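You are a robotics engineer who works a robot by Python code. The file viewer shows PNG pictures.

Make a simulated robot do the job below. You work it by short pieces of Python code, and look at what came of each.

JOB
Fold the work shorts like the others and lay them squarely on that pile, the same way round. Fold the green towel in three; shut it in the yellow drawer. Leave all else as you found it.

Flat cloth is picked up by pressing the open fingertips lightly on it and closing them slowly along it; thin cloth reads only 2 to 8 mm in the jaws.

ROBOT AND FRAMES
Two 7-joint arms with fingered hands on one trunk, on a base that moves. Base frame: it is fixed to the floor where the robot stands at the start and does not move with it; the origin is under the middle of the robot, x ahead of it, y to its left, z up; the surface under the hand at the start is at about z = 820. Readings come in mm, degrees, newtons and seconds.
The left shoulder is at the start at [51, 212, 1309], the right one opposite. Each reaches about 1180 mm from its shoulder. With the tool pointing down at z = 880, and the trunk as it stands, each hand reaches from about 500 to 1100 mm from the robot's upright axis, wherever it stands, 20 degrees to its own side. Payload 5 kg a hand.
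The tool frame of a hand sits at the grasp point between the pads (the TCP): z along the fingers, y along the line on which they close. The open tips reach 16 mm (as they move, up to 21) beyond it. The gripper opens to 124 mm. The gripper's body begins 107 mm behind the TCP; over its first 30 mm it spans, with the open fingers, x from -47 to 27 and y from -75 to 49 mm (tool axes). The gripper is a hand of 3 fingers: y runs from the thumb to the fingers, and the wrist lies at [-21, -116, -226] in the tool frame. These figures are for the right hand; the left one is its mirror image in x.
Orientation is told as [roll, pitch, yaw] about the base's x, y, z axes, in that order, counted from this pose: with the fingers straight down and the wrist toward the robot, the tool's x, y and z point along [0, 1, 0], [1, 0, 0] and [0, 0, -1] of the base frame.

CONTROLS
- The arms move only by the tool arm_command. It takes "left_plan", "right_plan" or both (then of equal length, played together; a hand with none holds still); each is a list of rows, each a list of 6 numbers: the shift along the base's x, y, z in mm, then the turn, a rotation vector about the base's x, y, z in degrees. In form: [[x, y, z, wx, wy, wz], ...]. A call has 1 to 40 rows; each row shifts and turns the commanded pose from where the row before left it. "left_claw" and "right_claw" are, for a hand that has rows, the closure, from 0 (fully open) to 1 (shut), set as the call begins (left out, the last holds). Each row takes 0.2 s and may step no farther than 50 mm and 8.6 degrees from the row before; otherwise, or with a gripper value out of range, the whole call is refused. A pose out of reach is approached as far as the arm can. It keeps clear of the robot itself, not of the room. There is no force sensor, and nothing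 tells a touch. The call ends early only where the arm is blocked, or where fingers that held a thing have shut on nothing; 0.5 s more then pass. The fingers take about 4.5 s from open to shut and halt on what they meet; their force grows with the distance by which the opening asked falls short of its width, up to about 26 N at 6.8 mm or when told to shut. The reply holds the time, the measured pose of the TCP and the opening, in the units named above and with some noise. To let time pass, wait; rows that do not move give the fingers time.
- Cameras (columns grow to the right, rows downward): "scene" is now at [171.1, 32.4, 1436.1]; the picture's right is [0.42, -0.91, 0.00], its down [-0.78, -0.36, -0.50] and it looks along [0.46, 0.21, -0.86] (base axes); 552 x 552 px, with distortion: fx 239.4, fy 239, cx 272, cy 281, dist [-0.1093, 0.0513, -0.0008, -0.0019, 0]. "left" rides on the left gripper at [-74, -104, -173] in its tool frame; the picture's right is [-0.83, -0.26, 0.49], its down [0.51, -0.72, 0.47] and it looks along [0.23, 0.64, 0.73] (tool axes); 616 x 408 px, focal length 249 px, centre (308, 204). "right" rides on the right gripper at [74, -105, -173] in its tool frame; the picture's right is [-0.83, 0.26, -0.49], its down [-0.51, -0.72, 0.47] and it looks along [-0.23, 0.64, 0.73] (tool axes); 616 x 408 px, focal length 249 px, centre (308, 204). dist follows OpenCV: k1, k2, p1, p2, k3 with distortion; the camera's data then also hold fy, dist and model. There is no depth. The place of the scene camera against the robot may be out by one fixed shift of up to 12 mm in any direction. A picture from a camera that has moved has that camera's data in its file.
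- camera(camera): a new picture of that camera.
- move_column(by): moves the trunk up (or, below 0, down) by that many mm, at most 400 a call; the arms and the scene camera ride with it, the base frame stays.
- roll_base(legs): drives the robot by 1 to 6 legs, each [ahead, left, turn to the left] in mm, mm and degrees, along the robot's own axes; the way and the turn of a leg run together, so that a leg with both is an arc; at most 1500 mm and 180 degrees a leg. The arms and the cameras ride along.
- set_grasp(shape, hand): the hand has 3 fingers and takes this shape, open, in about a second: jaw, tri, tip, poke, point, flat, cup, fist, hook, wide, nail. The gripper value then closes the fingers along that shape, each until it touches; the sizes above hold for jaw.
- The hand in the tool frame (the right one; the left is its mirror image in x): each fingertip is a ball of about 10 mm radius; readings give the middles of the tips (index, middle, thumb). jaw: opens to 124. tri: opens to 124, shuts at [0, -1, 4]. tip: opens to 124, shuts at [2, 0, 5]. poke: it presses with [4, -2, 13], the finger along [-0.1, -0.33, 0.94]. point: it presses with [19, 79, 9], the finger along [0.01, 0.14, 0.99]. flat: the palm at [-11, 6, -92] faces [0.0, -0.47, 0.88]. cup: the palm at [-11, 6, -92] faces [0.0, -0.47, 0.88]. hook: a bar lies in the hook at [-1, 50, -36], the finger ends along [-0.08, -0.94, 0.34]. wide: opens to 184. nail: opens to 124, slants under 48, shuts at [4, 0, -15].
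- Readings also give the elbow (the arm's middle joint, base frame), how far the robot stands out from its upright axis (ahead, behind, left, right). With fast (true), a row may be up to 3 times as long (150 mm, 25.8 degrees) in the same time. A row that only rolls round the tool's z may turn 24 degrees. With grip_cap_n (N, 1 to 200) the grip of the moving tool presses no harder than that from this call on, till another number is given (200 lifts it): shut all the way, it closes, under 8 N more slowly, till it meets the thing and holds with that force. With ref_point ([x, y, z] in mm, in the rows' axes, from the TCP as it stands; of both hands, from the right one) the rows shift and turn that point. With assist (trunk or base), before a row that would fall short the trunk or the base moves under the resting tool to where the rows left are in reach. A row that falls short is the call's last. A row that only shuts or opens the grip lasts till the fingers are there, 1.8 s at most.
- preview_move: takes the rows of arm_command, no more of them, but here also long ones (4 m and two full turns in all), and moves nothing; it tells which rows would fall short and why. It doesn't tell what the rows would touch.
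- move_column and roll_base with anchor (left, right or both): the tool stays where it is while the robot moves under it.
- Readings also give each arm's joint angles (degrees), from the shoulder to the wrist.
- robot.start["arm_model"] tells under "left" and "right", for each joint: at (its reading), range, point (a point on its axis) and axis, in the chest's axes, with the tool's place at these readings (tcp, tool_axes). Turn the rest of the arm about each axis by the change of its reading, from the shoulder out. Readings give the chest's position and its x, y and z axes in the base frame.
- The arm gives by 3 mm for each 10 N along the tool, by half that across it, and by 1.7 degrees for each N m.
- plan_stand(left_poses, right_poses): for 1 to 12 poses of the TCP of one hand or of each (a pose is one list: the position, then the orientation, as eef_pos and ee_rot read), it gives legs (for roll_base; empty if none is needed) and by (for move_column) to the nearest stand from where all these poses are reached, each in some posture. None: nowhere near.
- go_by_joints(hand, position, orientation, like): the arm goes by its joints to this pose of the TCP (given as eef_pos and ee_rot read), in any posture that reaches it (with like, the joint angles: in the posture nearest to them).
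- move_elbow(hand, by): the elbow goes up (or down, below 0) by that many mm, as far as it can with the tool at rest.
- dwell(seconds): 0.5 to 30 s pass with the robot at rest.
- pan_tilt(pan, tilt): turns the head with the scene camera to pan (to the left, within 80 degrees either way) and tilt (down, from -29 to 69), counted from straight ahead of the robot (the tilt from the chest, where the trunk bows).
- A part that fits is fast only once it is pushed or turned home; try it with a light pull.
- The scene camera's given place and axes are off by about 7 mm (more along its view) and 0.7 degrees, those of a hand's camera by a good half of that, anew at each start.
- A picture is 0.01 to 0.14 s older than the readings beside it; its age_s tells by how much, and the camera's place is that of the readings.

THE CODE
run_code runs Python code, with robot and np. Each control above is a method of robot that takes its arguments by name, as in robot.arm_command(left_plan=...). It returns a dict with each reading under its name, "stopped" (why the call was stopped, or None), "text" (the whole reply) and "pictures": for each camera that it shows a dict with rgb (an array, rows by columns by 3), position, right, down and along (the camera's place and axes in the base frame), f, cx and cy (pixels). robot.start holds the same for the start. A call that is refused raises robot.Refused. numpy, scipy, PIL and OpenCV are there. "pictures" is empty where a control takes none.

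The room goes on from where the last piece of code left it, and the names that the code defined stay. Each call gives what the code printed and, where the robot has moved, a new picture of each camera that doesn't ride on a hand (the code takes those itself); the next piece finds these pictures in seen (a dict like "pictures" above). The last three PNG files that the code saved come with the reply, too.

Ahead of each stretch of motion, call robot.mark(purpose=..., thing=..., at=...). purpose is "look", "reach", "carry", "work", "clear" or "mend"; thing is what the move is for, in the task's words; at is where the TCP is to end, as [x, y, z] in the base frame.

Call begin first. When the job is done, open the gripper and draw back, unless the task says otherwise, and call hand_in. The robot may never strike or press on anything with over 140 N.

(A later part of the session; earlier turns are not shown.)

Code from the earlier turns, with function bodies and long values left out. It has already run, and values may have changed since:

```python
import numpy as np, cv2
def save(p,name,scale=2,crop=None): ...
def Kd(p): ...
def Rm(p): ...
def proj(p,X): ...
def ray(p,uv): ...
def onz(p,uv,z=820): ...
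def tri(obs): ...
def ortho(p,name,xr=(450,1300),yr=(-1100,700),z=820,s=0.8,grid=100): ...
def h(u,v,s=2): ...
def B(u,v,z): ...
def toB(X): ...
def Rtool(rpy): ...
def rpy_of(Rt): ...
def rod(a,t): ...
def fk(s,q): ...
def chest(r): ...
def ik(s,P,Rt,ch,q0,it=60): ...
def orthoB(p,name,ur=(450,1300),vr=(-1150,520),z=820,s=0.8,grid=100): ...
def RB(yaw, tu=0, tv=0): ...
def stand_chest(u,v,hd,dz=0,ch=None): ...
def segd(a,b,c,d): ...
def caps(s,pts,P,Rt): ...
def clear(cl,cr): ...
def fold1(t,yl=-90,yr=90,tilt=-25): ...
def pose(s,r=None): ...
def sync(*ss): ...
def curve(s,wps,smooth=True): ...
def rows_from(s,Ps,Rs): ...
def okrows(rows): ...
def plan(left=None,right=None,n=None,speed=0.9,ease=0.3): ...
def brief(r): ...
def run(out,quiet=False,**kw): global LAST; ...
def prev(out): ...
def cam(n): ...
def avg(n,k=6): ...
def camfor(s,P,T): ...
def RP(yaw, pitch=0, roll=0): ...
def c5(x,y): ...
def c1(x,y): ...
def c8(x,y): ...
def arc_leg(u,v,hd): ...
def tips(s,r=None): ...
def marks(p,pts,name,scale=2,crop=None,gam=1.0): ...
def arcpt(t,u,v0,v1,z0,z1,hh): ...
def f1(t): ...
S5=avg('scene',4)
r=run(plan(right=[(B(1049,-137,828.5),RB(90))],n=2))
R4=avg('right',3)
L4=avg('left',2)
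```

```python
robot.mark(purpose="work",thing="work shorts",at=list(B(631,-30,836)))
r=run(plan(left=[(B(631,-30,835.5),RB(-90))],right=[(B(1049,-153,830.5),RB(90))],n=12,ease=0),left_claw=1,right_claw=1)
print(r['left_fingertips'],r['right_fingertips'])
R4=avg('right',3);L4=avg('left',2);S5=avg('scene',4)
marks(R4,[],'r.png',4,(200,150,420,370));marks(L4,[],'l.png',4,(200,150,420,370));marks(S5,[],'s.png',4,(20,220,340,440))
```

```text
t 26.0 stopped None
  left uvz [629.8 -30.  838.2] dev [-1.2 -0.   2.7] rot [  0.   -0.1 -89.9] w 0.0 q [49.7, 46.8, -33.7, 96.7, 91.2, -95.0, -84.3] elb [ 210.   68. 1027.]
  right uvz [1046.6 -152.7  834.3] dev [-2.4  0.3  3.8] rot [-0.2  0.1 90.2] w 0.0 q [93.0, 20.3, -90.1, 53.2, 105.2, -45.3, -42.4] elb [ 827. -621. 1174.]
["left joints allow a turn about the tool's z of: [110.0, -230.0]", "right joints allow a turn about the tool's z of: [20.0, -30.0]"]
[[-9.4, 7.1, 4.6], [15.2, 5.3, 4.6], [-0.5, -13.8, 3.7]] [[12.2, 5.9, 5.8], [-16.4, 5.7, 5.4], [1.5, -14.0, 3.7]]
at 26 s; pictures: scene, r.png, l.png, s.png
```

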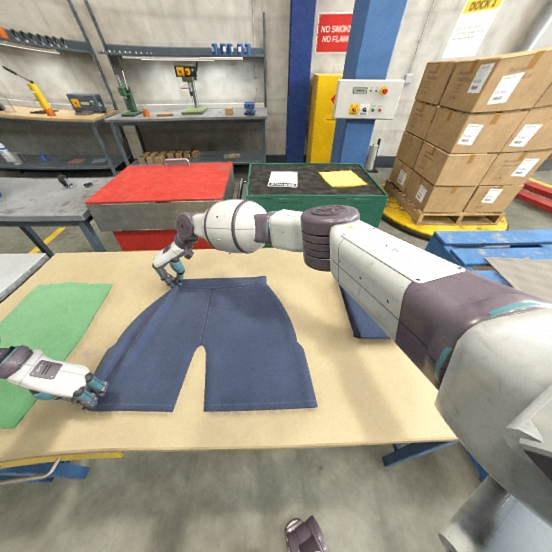

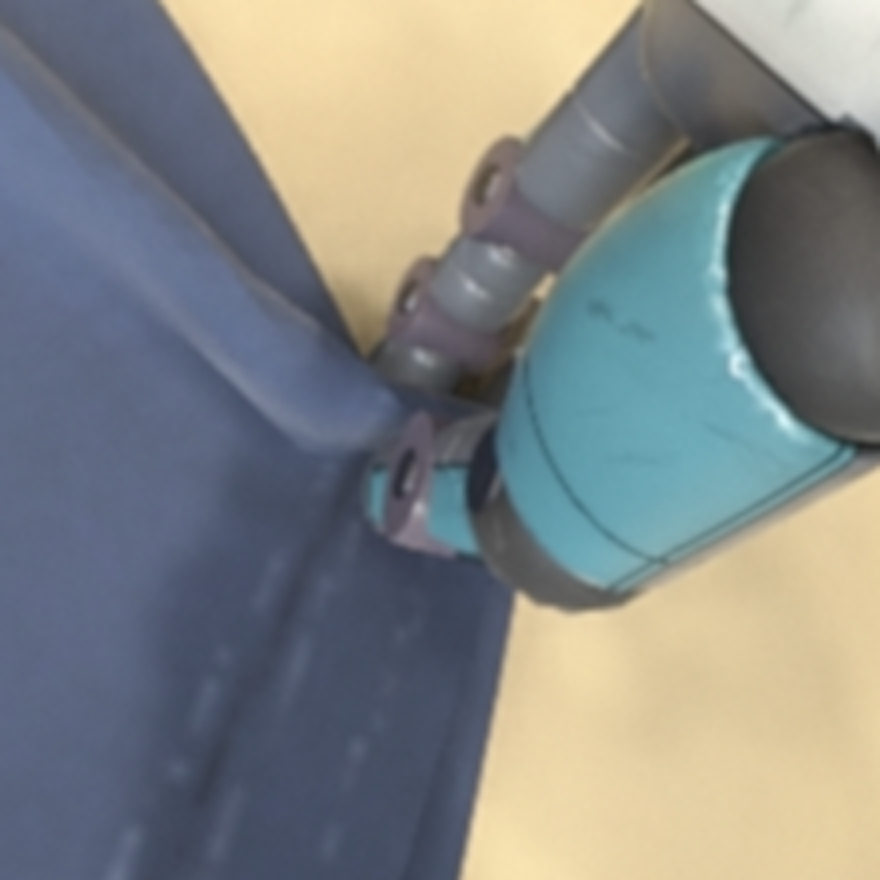

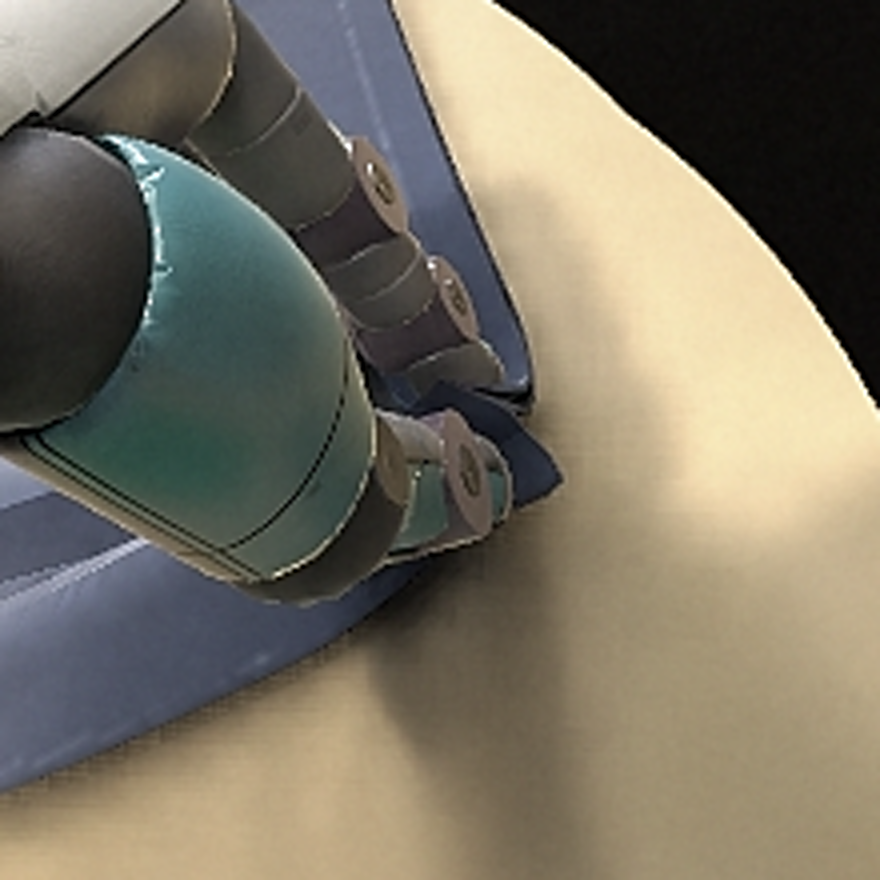

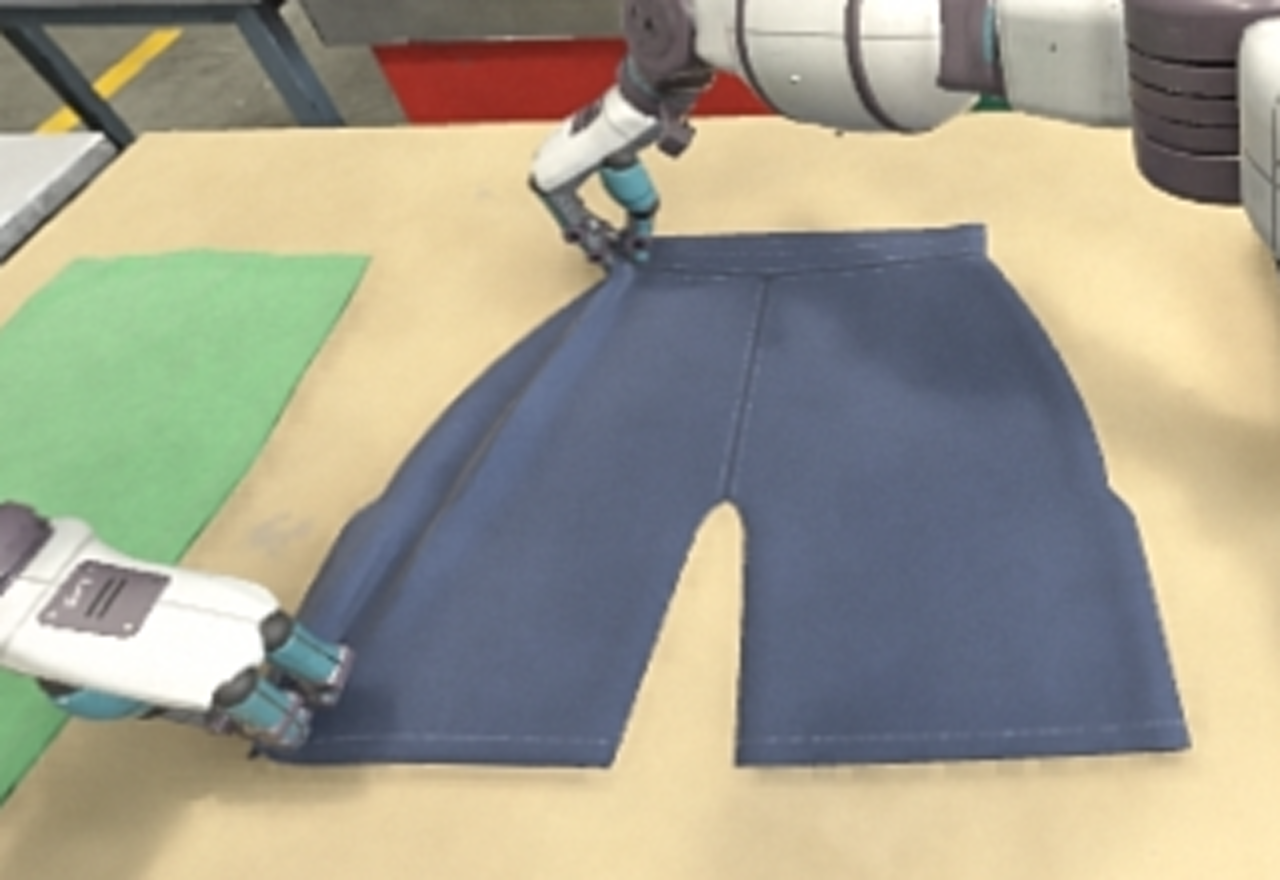

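```python
def f1(t):
    return ((arcpt(t,631,-30,-505,836,868,200),RB(-90,25*t)),(arcpt(t,1049,-153,-388,831,862,98),RB(90,25*t)))
def runf(f,t0,t1,n,**kw):
    ts=np.linspace(t0,t1,n+1)[1:];w=[f(t) for t in ts]
    o={'left':([x[0][0] for x in w],[x[0][1] for x in w]),'right':([x[1][0] for x in w],[x[1][1] for x in w])}
    for s in o: assert okrows(rows_from(s,*o[s])),s
    return run(o,**kw)
robot.mark(purpose="work",thing="work shorts",at=list(f1(1)[0][0]))
r=runf(f1,0,0.3,9)
R4=avg('right',2);L4=avg('left',2);S5=avg('scene',4)
marks(R4,[],'r.png',2);marks(L4,[],'l.png',2);marks(S5,[],'s.png',4,(20,220,340,440))
```

```text
t 29.2 stopped None
  left uvz [ 629.4 -127.  1004. ] dev [-1.6  0.9 -0.4] rot [  0.    7.5 -89.9] w 0.0 q [62.7, 47.0, -38.2, 116.4, 94.1, -99.7, -58.1] elb [ 262.   92. 1078.]
  right uvz [1048.1 -202.4  917.4] dev [-0.9 -1.   0.7] rot [ 0.1 -7.5 90. ] w 0.0 q [94.5, 32.2, -86.1, 68.3, 107.3, -43.5, -41.0] elb [ 839. -718. 1200.]
["left joints allow a turn about the tool's z of: [140.0, -130.0]", "right joints allow a turn about the tool's z of: [20.0, -60.0]"]
at 29 s; pictures: scene, r.png, l.png, s.png
```

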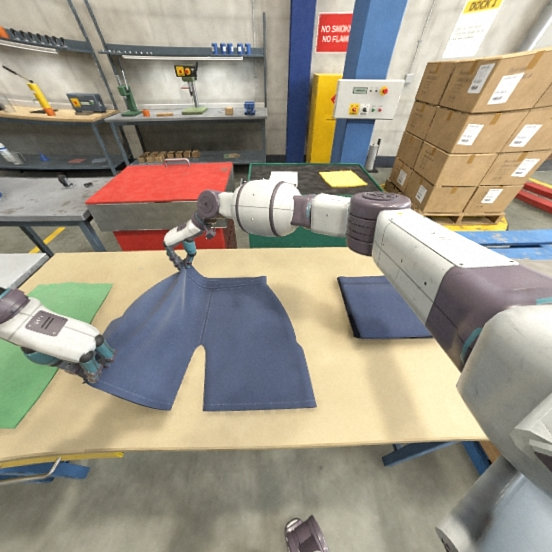

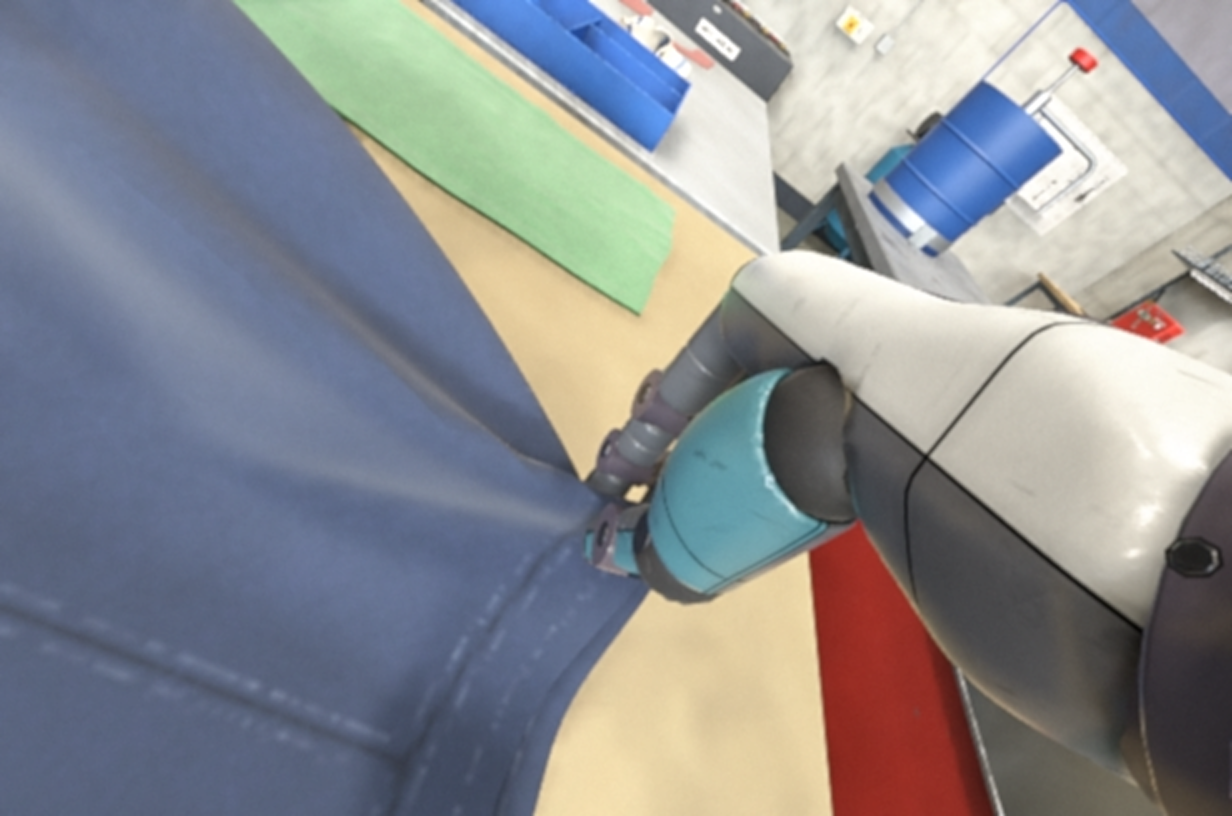

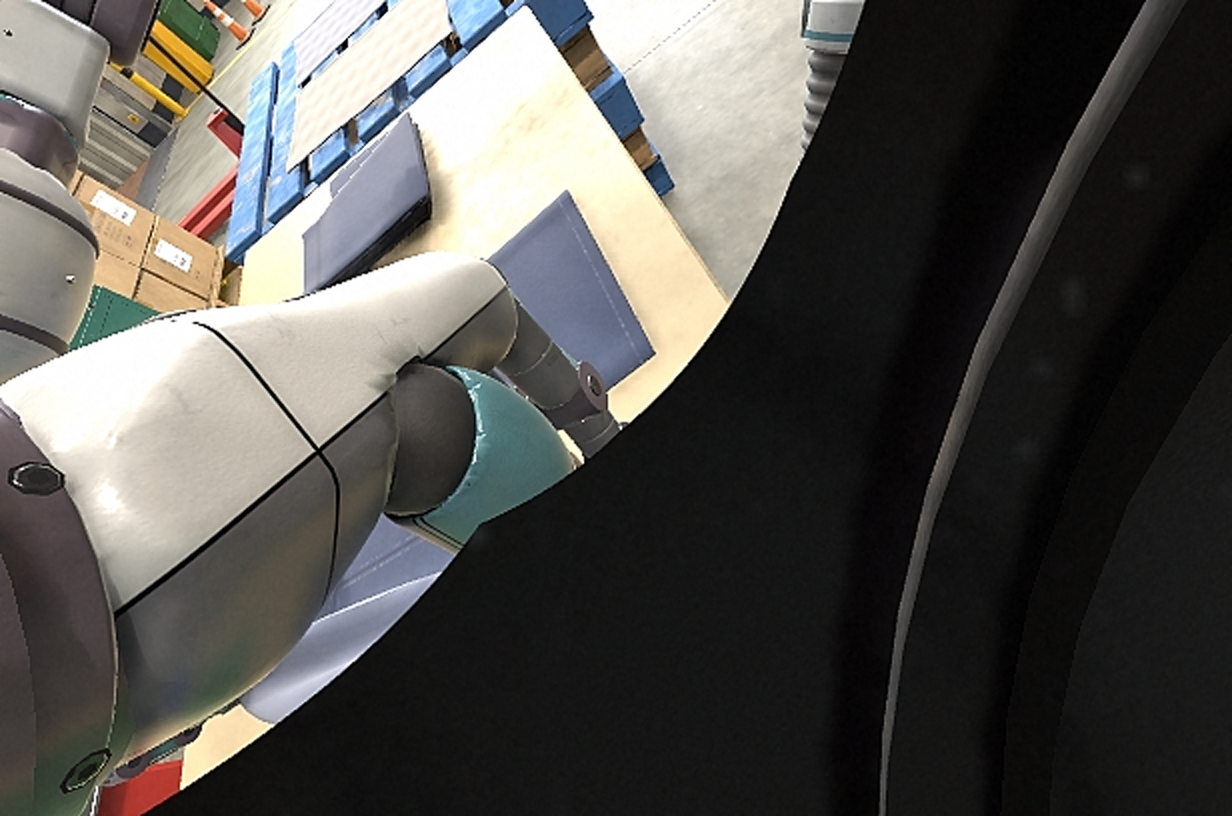

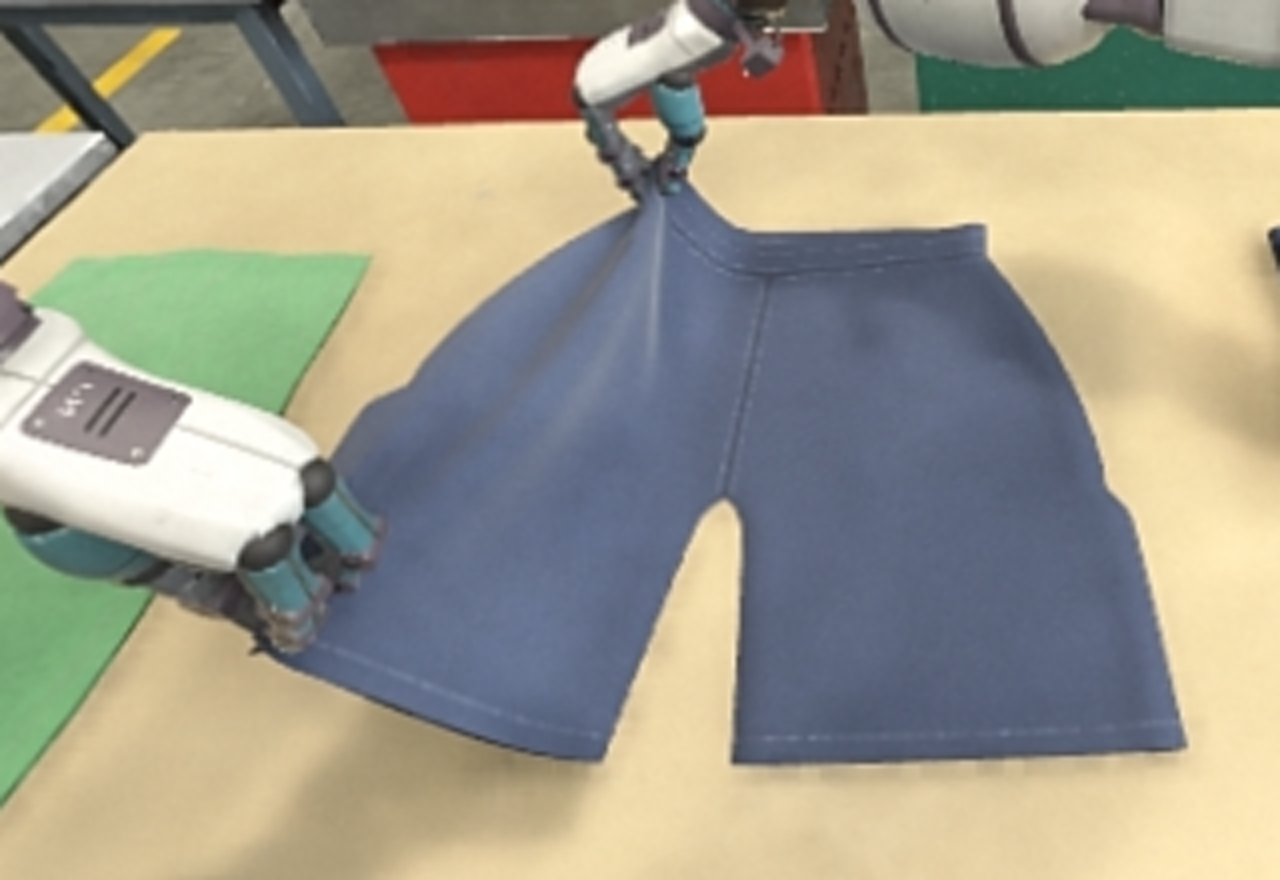

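```python
r=runf(f1,0.3,0.82,14)
R4=avg('right',2);L4=avg('left',2);S5=avg('scene',4)
marks(R4,[],'r.png',2);marks(L4,[],'l.png',2);marks(S5,[],'s.png',4,(80,220,400,440))
```

```text
t 32.8 stopped None
  left uvz [ 629.7 -468.5  972.6] dev [-1.3 -0.4 -0.1] rot [ -0.1  20.5 -89.9] w 0.0 q [76.5, 15.6, -71.8, 125.0, 71.3, -97.9, -15.8] elb [ 498.  -56. 1060.]
  right uvz [1048.3 -371.5  914.1] dev [-0.7 -1.8  2. ] rot [  0.  -20.7  90. ] w 0.0 q [80.8, 52.2, -72.9, 81.3, 123.1, -40.5, -62.8] elb [ 787. -891. 1163.]
["left joints allow a turn about the tool's z of: [180.0, -150.0]", "right joints allow a turn about the tool's z of: [20.0, -130.0]"]
at 33 s; pictures: scene, r.png, l.png, s.png
```

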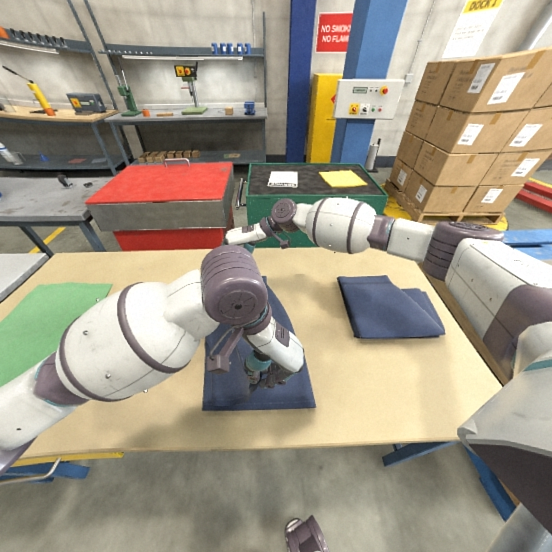

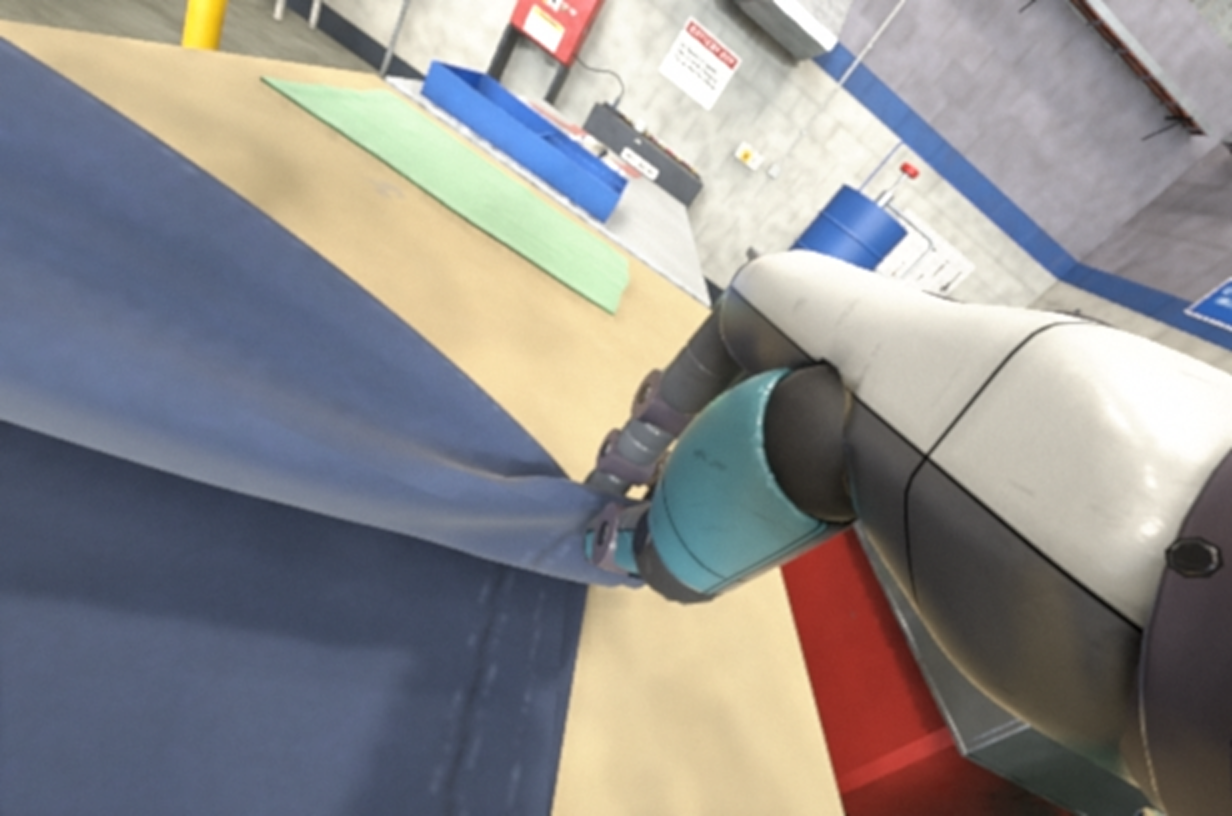

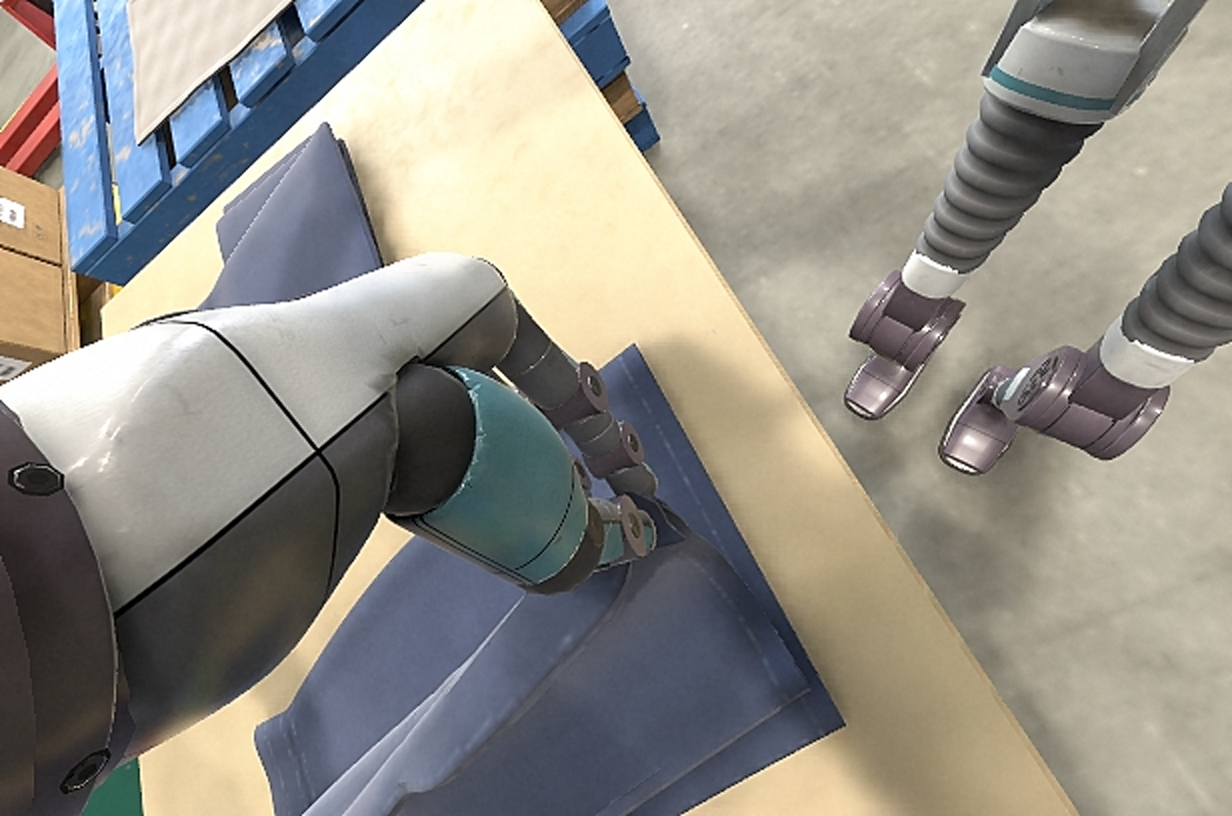

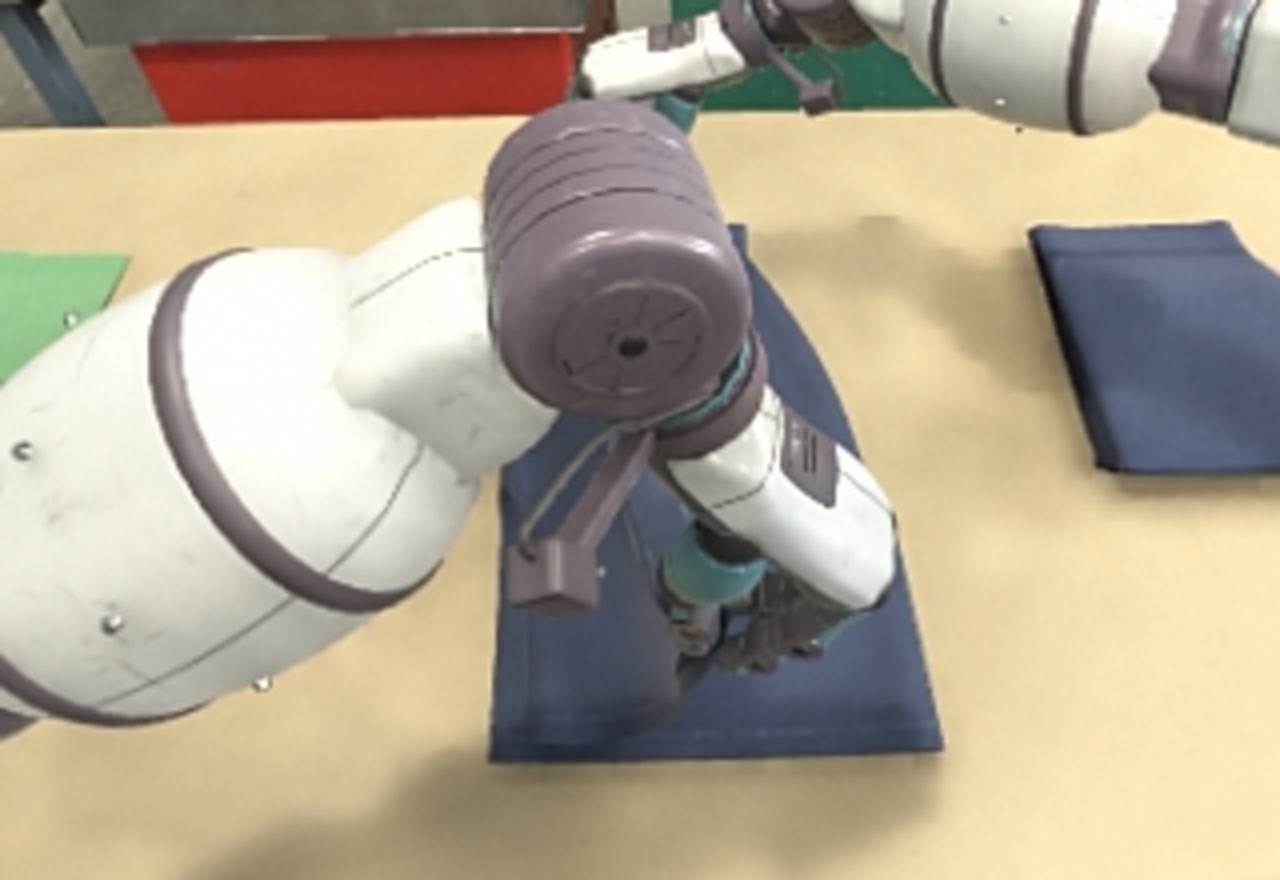

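```python
S6=S5
orthoB(L4,'o0.png',ur=(550,1150),vr=(-700,-200),z=828,s=1.6,grid=50)
orthoB(S5,'o1.png',ur=(550,1150),vr=(-1120,-200),z=828,s=1.4,grid=50)
marks(L4,[],'l.png',4,(130,200,450,408),gam=0.7)
```

```text
at 33 s; pictures: o0.png, o1.png, l.png
```

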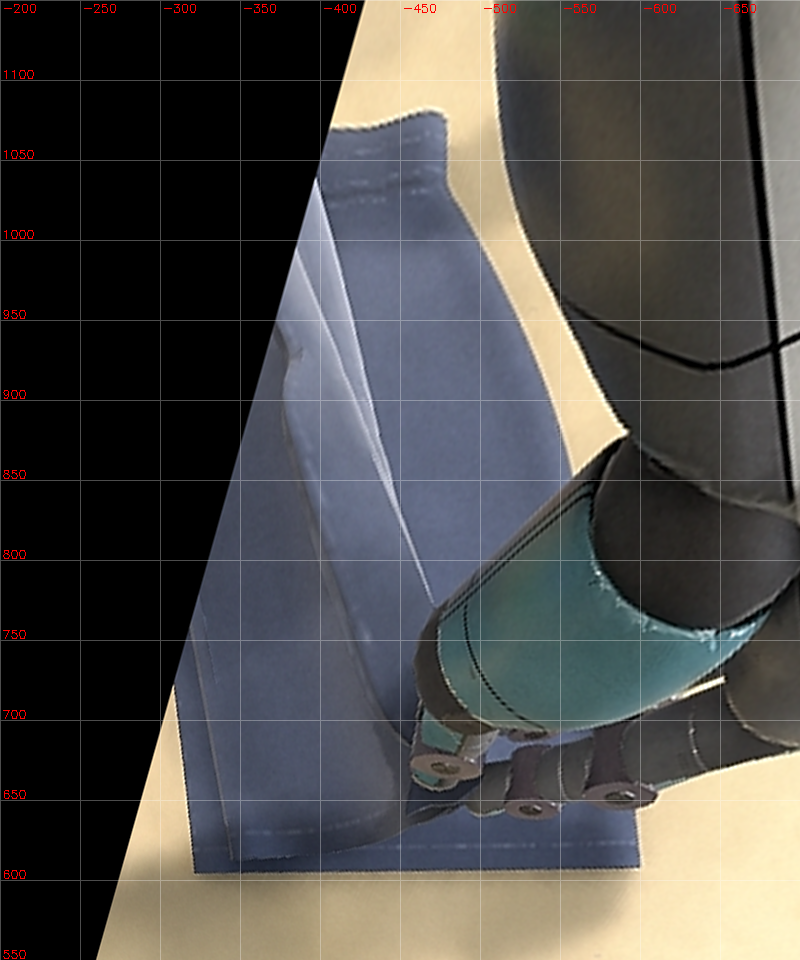

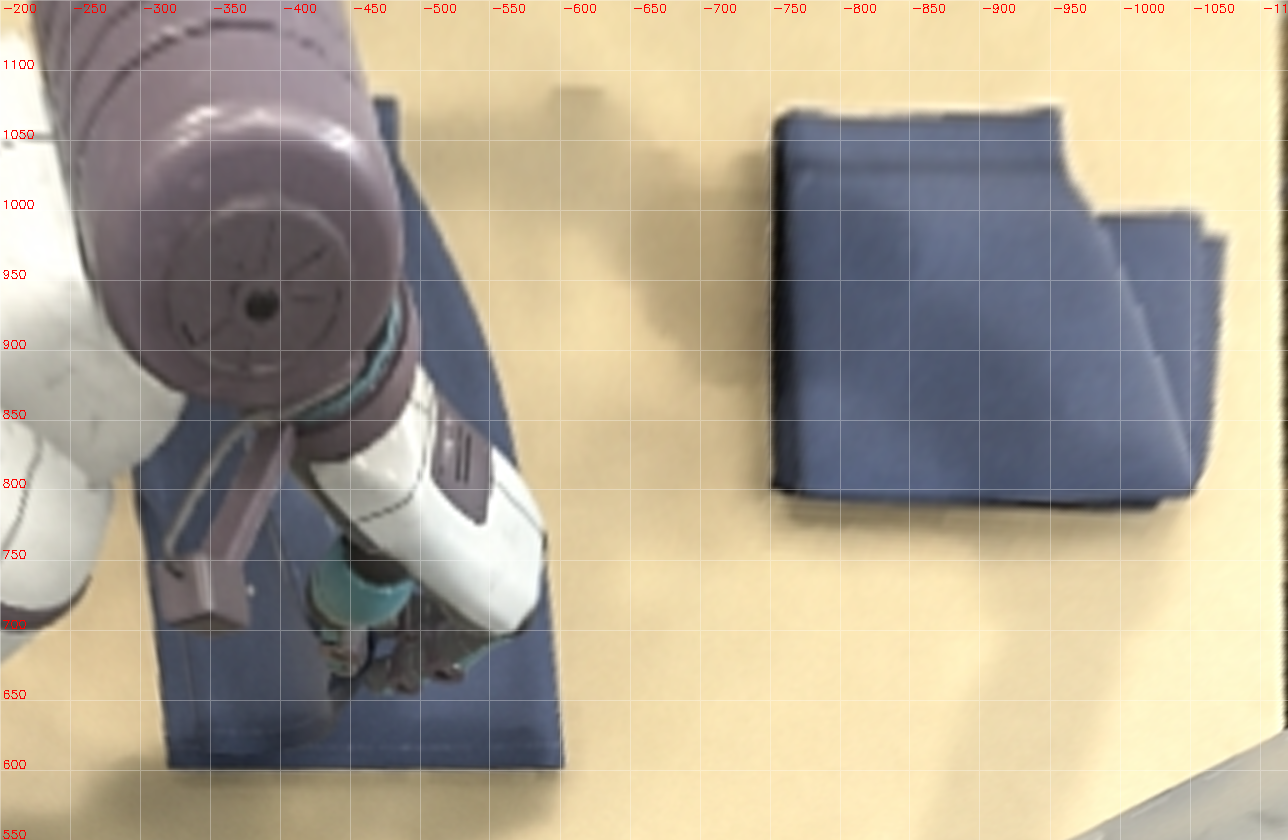

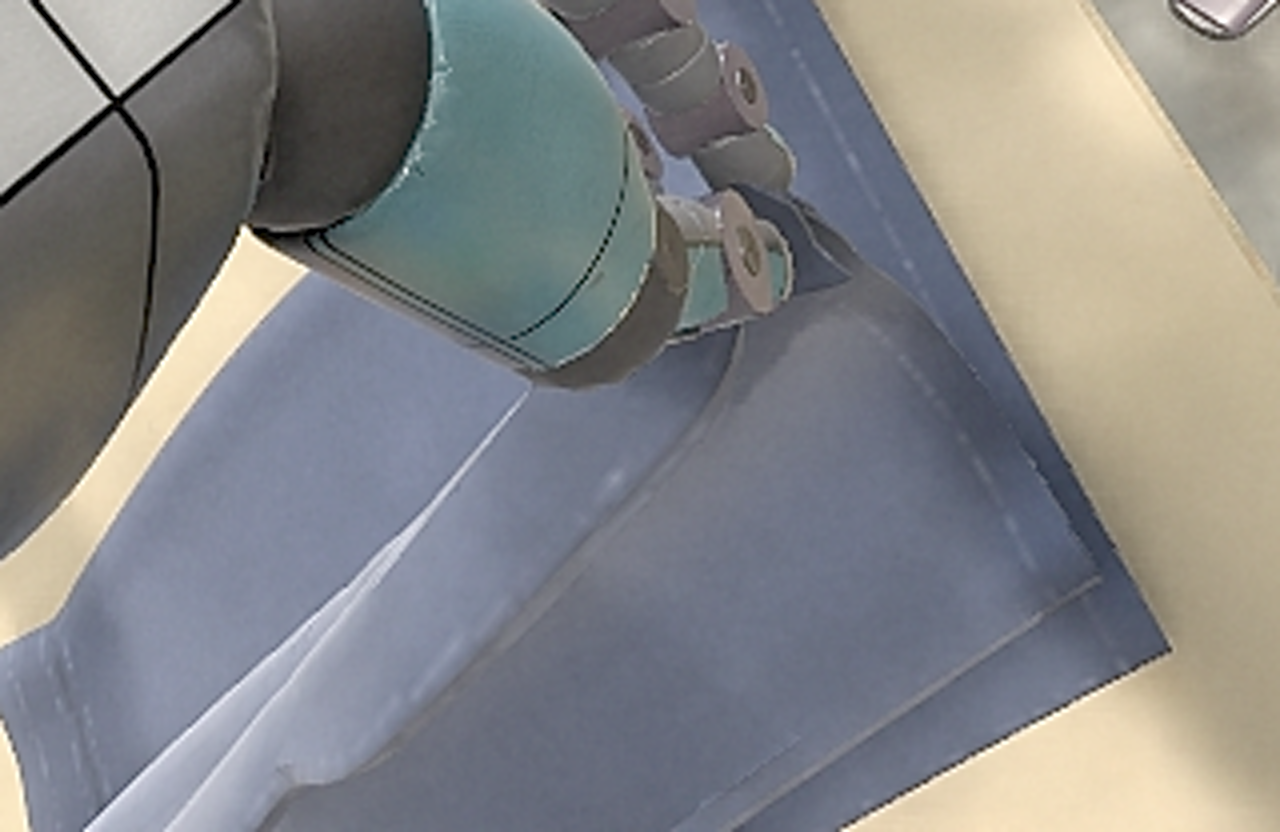

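```python
r=run(plan(left=[(B(629,-505,925),RB(-90,23)),(B(627,-527,862),RB(-90,25))],right=[(B(1049,-378,888),RB(90,23)),(B(1049,-381,857),RB(90,25))],n=7))
L5=avg('left',2);R5=avg('right',2)
r=run(plan(left=[(B(627,-552,864),RB(-90,20))],right=[(B(1049,-406,859),RB(90,20))],n=9,ease=0),left_claw=0.62,right_claw=0.62)
R4=avg('right',2);L4=avg('left',2);S5=avg('scene',4)
marks(R4,[],'r.png',2,gam=0.7);marks(L4,[],'l.png',2,gam=0.7);marks(S5,[],'s.png',4,(80,220,400,440))
```

```text
t 37.7 stopped None
  left uvz [ 627.6 -525.8  861.8] dev [ 0.6  1.2 -0.2] rot [  0.1  24.8 -89.8] w 0.0 q [74.4, 10.2, -85.7, 117.5, 60.1, -91.3, -13.8] elb [ 511. -102. 1034.]
  right uvz [1046.  -382.7  858.1] dev [-3.  -1.7  1.1] rot [  0.  -24.9  90.2] w 0.0 q [72.9, 50.8, -68.1, 77.1, 130.5, -40.2, -75.4] elb [ 770. -892. 1122.]
["left joints allow a turn about the tool's z of: [140.0, -80.0]", "right joints allow a turn about the tool's z of: [30.0, -120.0]"]
t 40.9 stopped None
  left uvz [ 625.9 -550.9  863.4] dev [-1.1  1.1 -0.6] rot [  0.   20.1 -90.2] w 47.8 q [72.9, 9.5, -84.6, 117.3, 60.4, -88.3, -14.7] elb [ 508. -110. 1023.]
  right uvz [1047.8 -405.7  860.6] dev [-1.2  0.3  1.6] rot [  0.1 -20.   89.8] w 46.9 q [75.8, 52.9, -71.2, 78.8, 125.7, -40.9, -69.5] elb [ 773. -903. 1141.]
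["left joints allow a turn about the tool's z of: [140.0, -80.0]", "right joints allow a turn about the tool's z of: [20.0, -130.0]"]
at 41 s; pictures: scene, r.png, l.png, s.png
```

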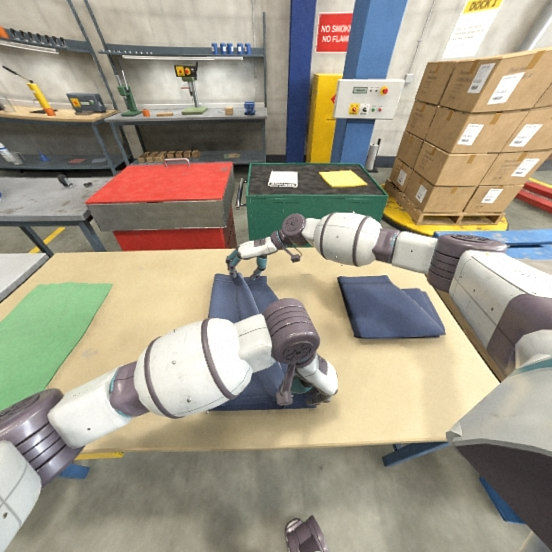

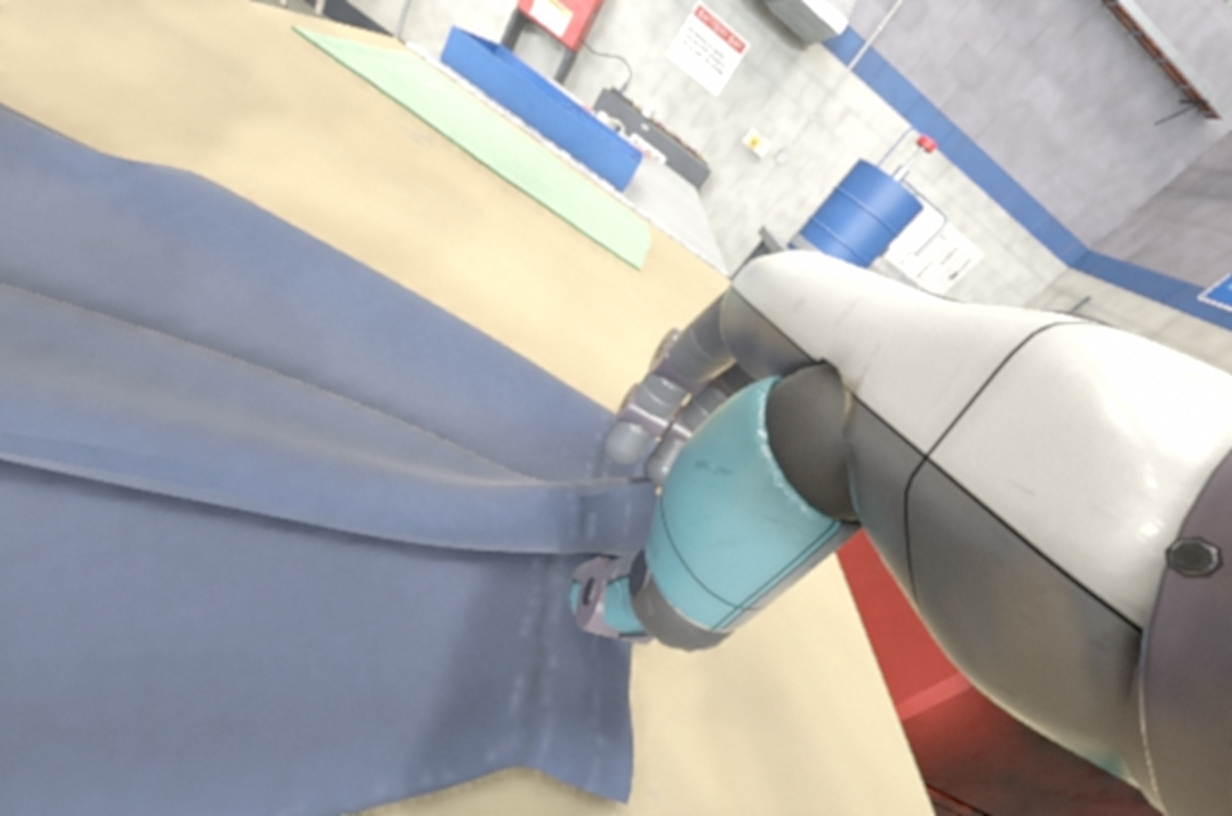

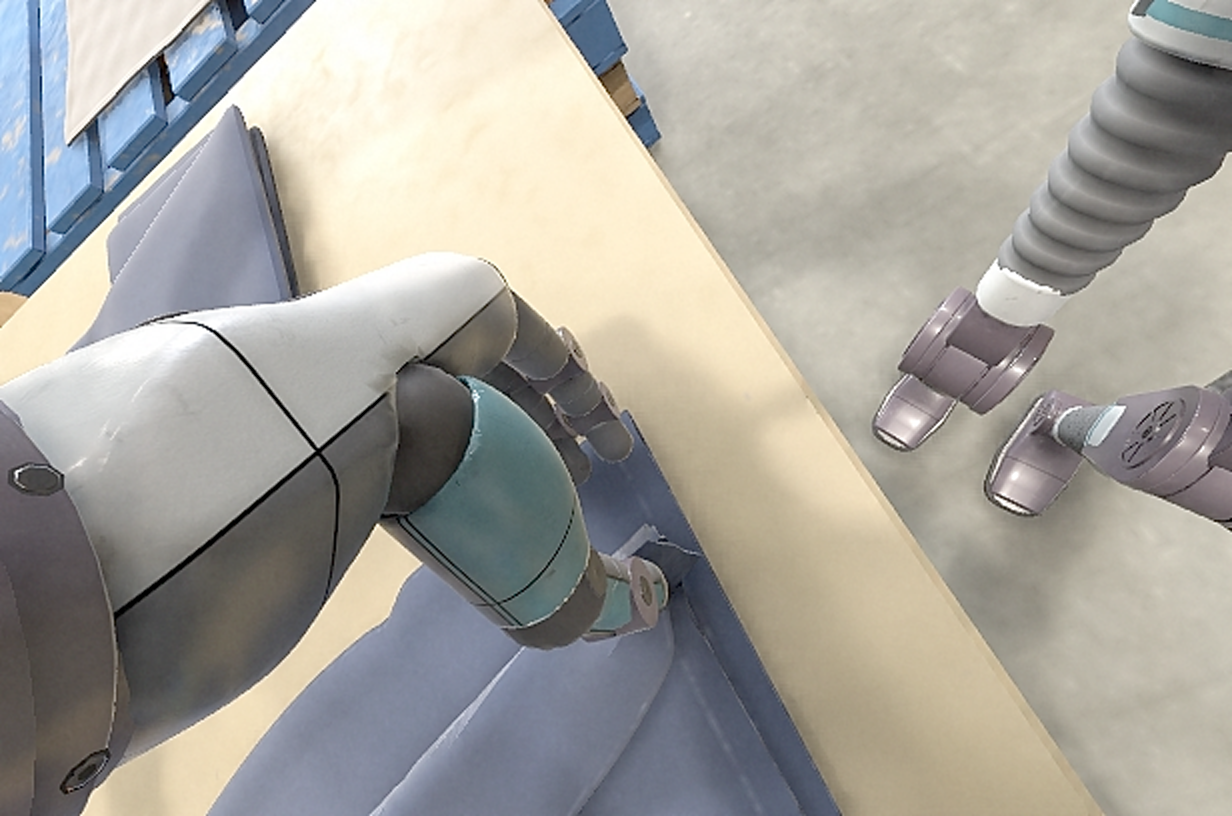

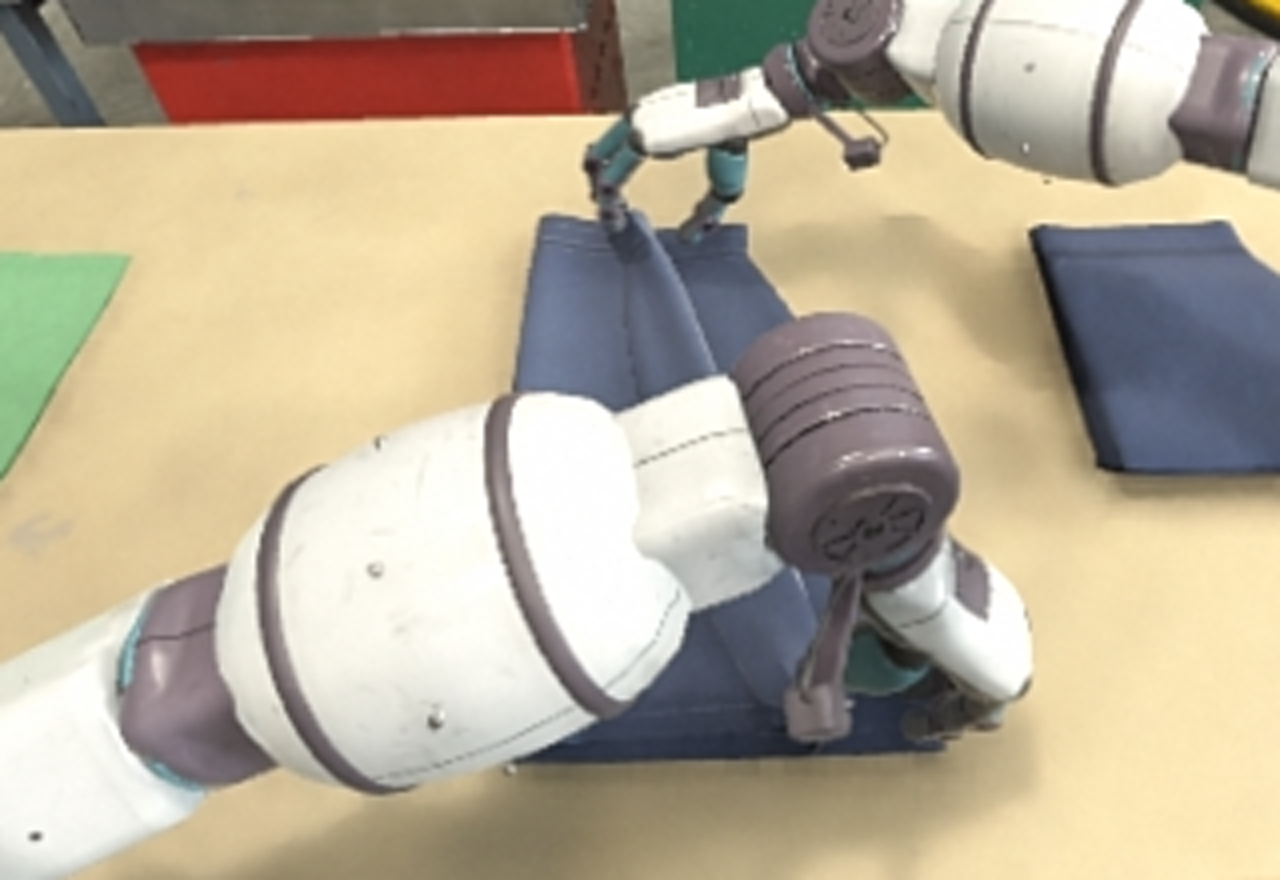

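```python
orthoB(L4,'o0.png',ur=(550,1000),vr=(-700,-250),z=838,s=2,grid=50)
orthoB(R4,'o1.png',ur=(750,1150),vr=(-600,-200),z=840,s=2,grid=50)
marks(L4,tips('left'),'l.png',5,(180,190,430,408),gam=0.7)
print(toB(tips('left')),toB(tips('right')))
```

```text
[[ 617.2 -580.4  847.9]
 [ 641.6 -580.6  847.1]
 [ 626.4 -517.2  873. ]] [[1039.5 -373.1  867.3]
 [1063.7 -373.2  867.6]
 [1047.4 -437.3  844.6]]
at 41 s; pictures: o0.png, o1.png, l.png
```

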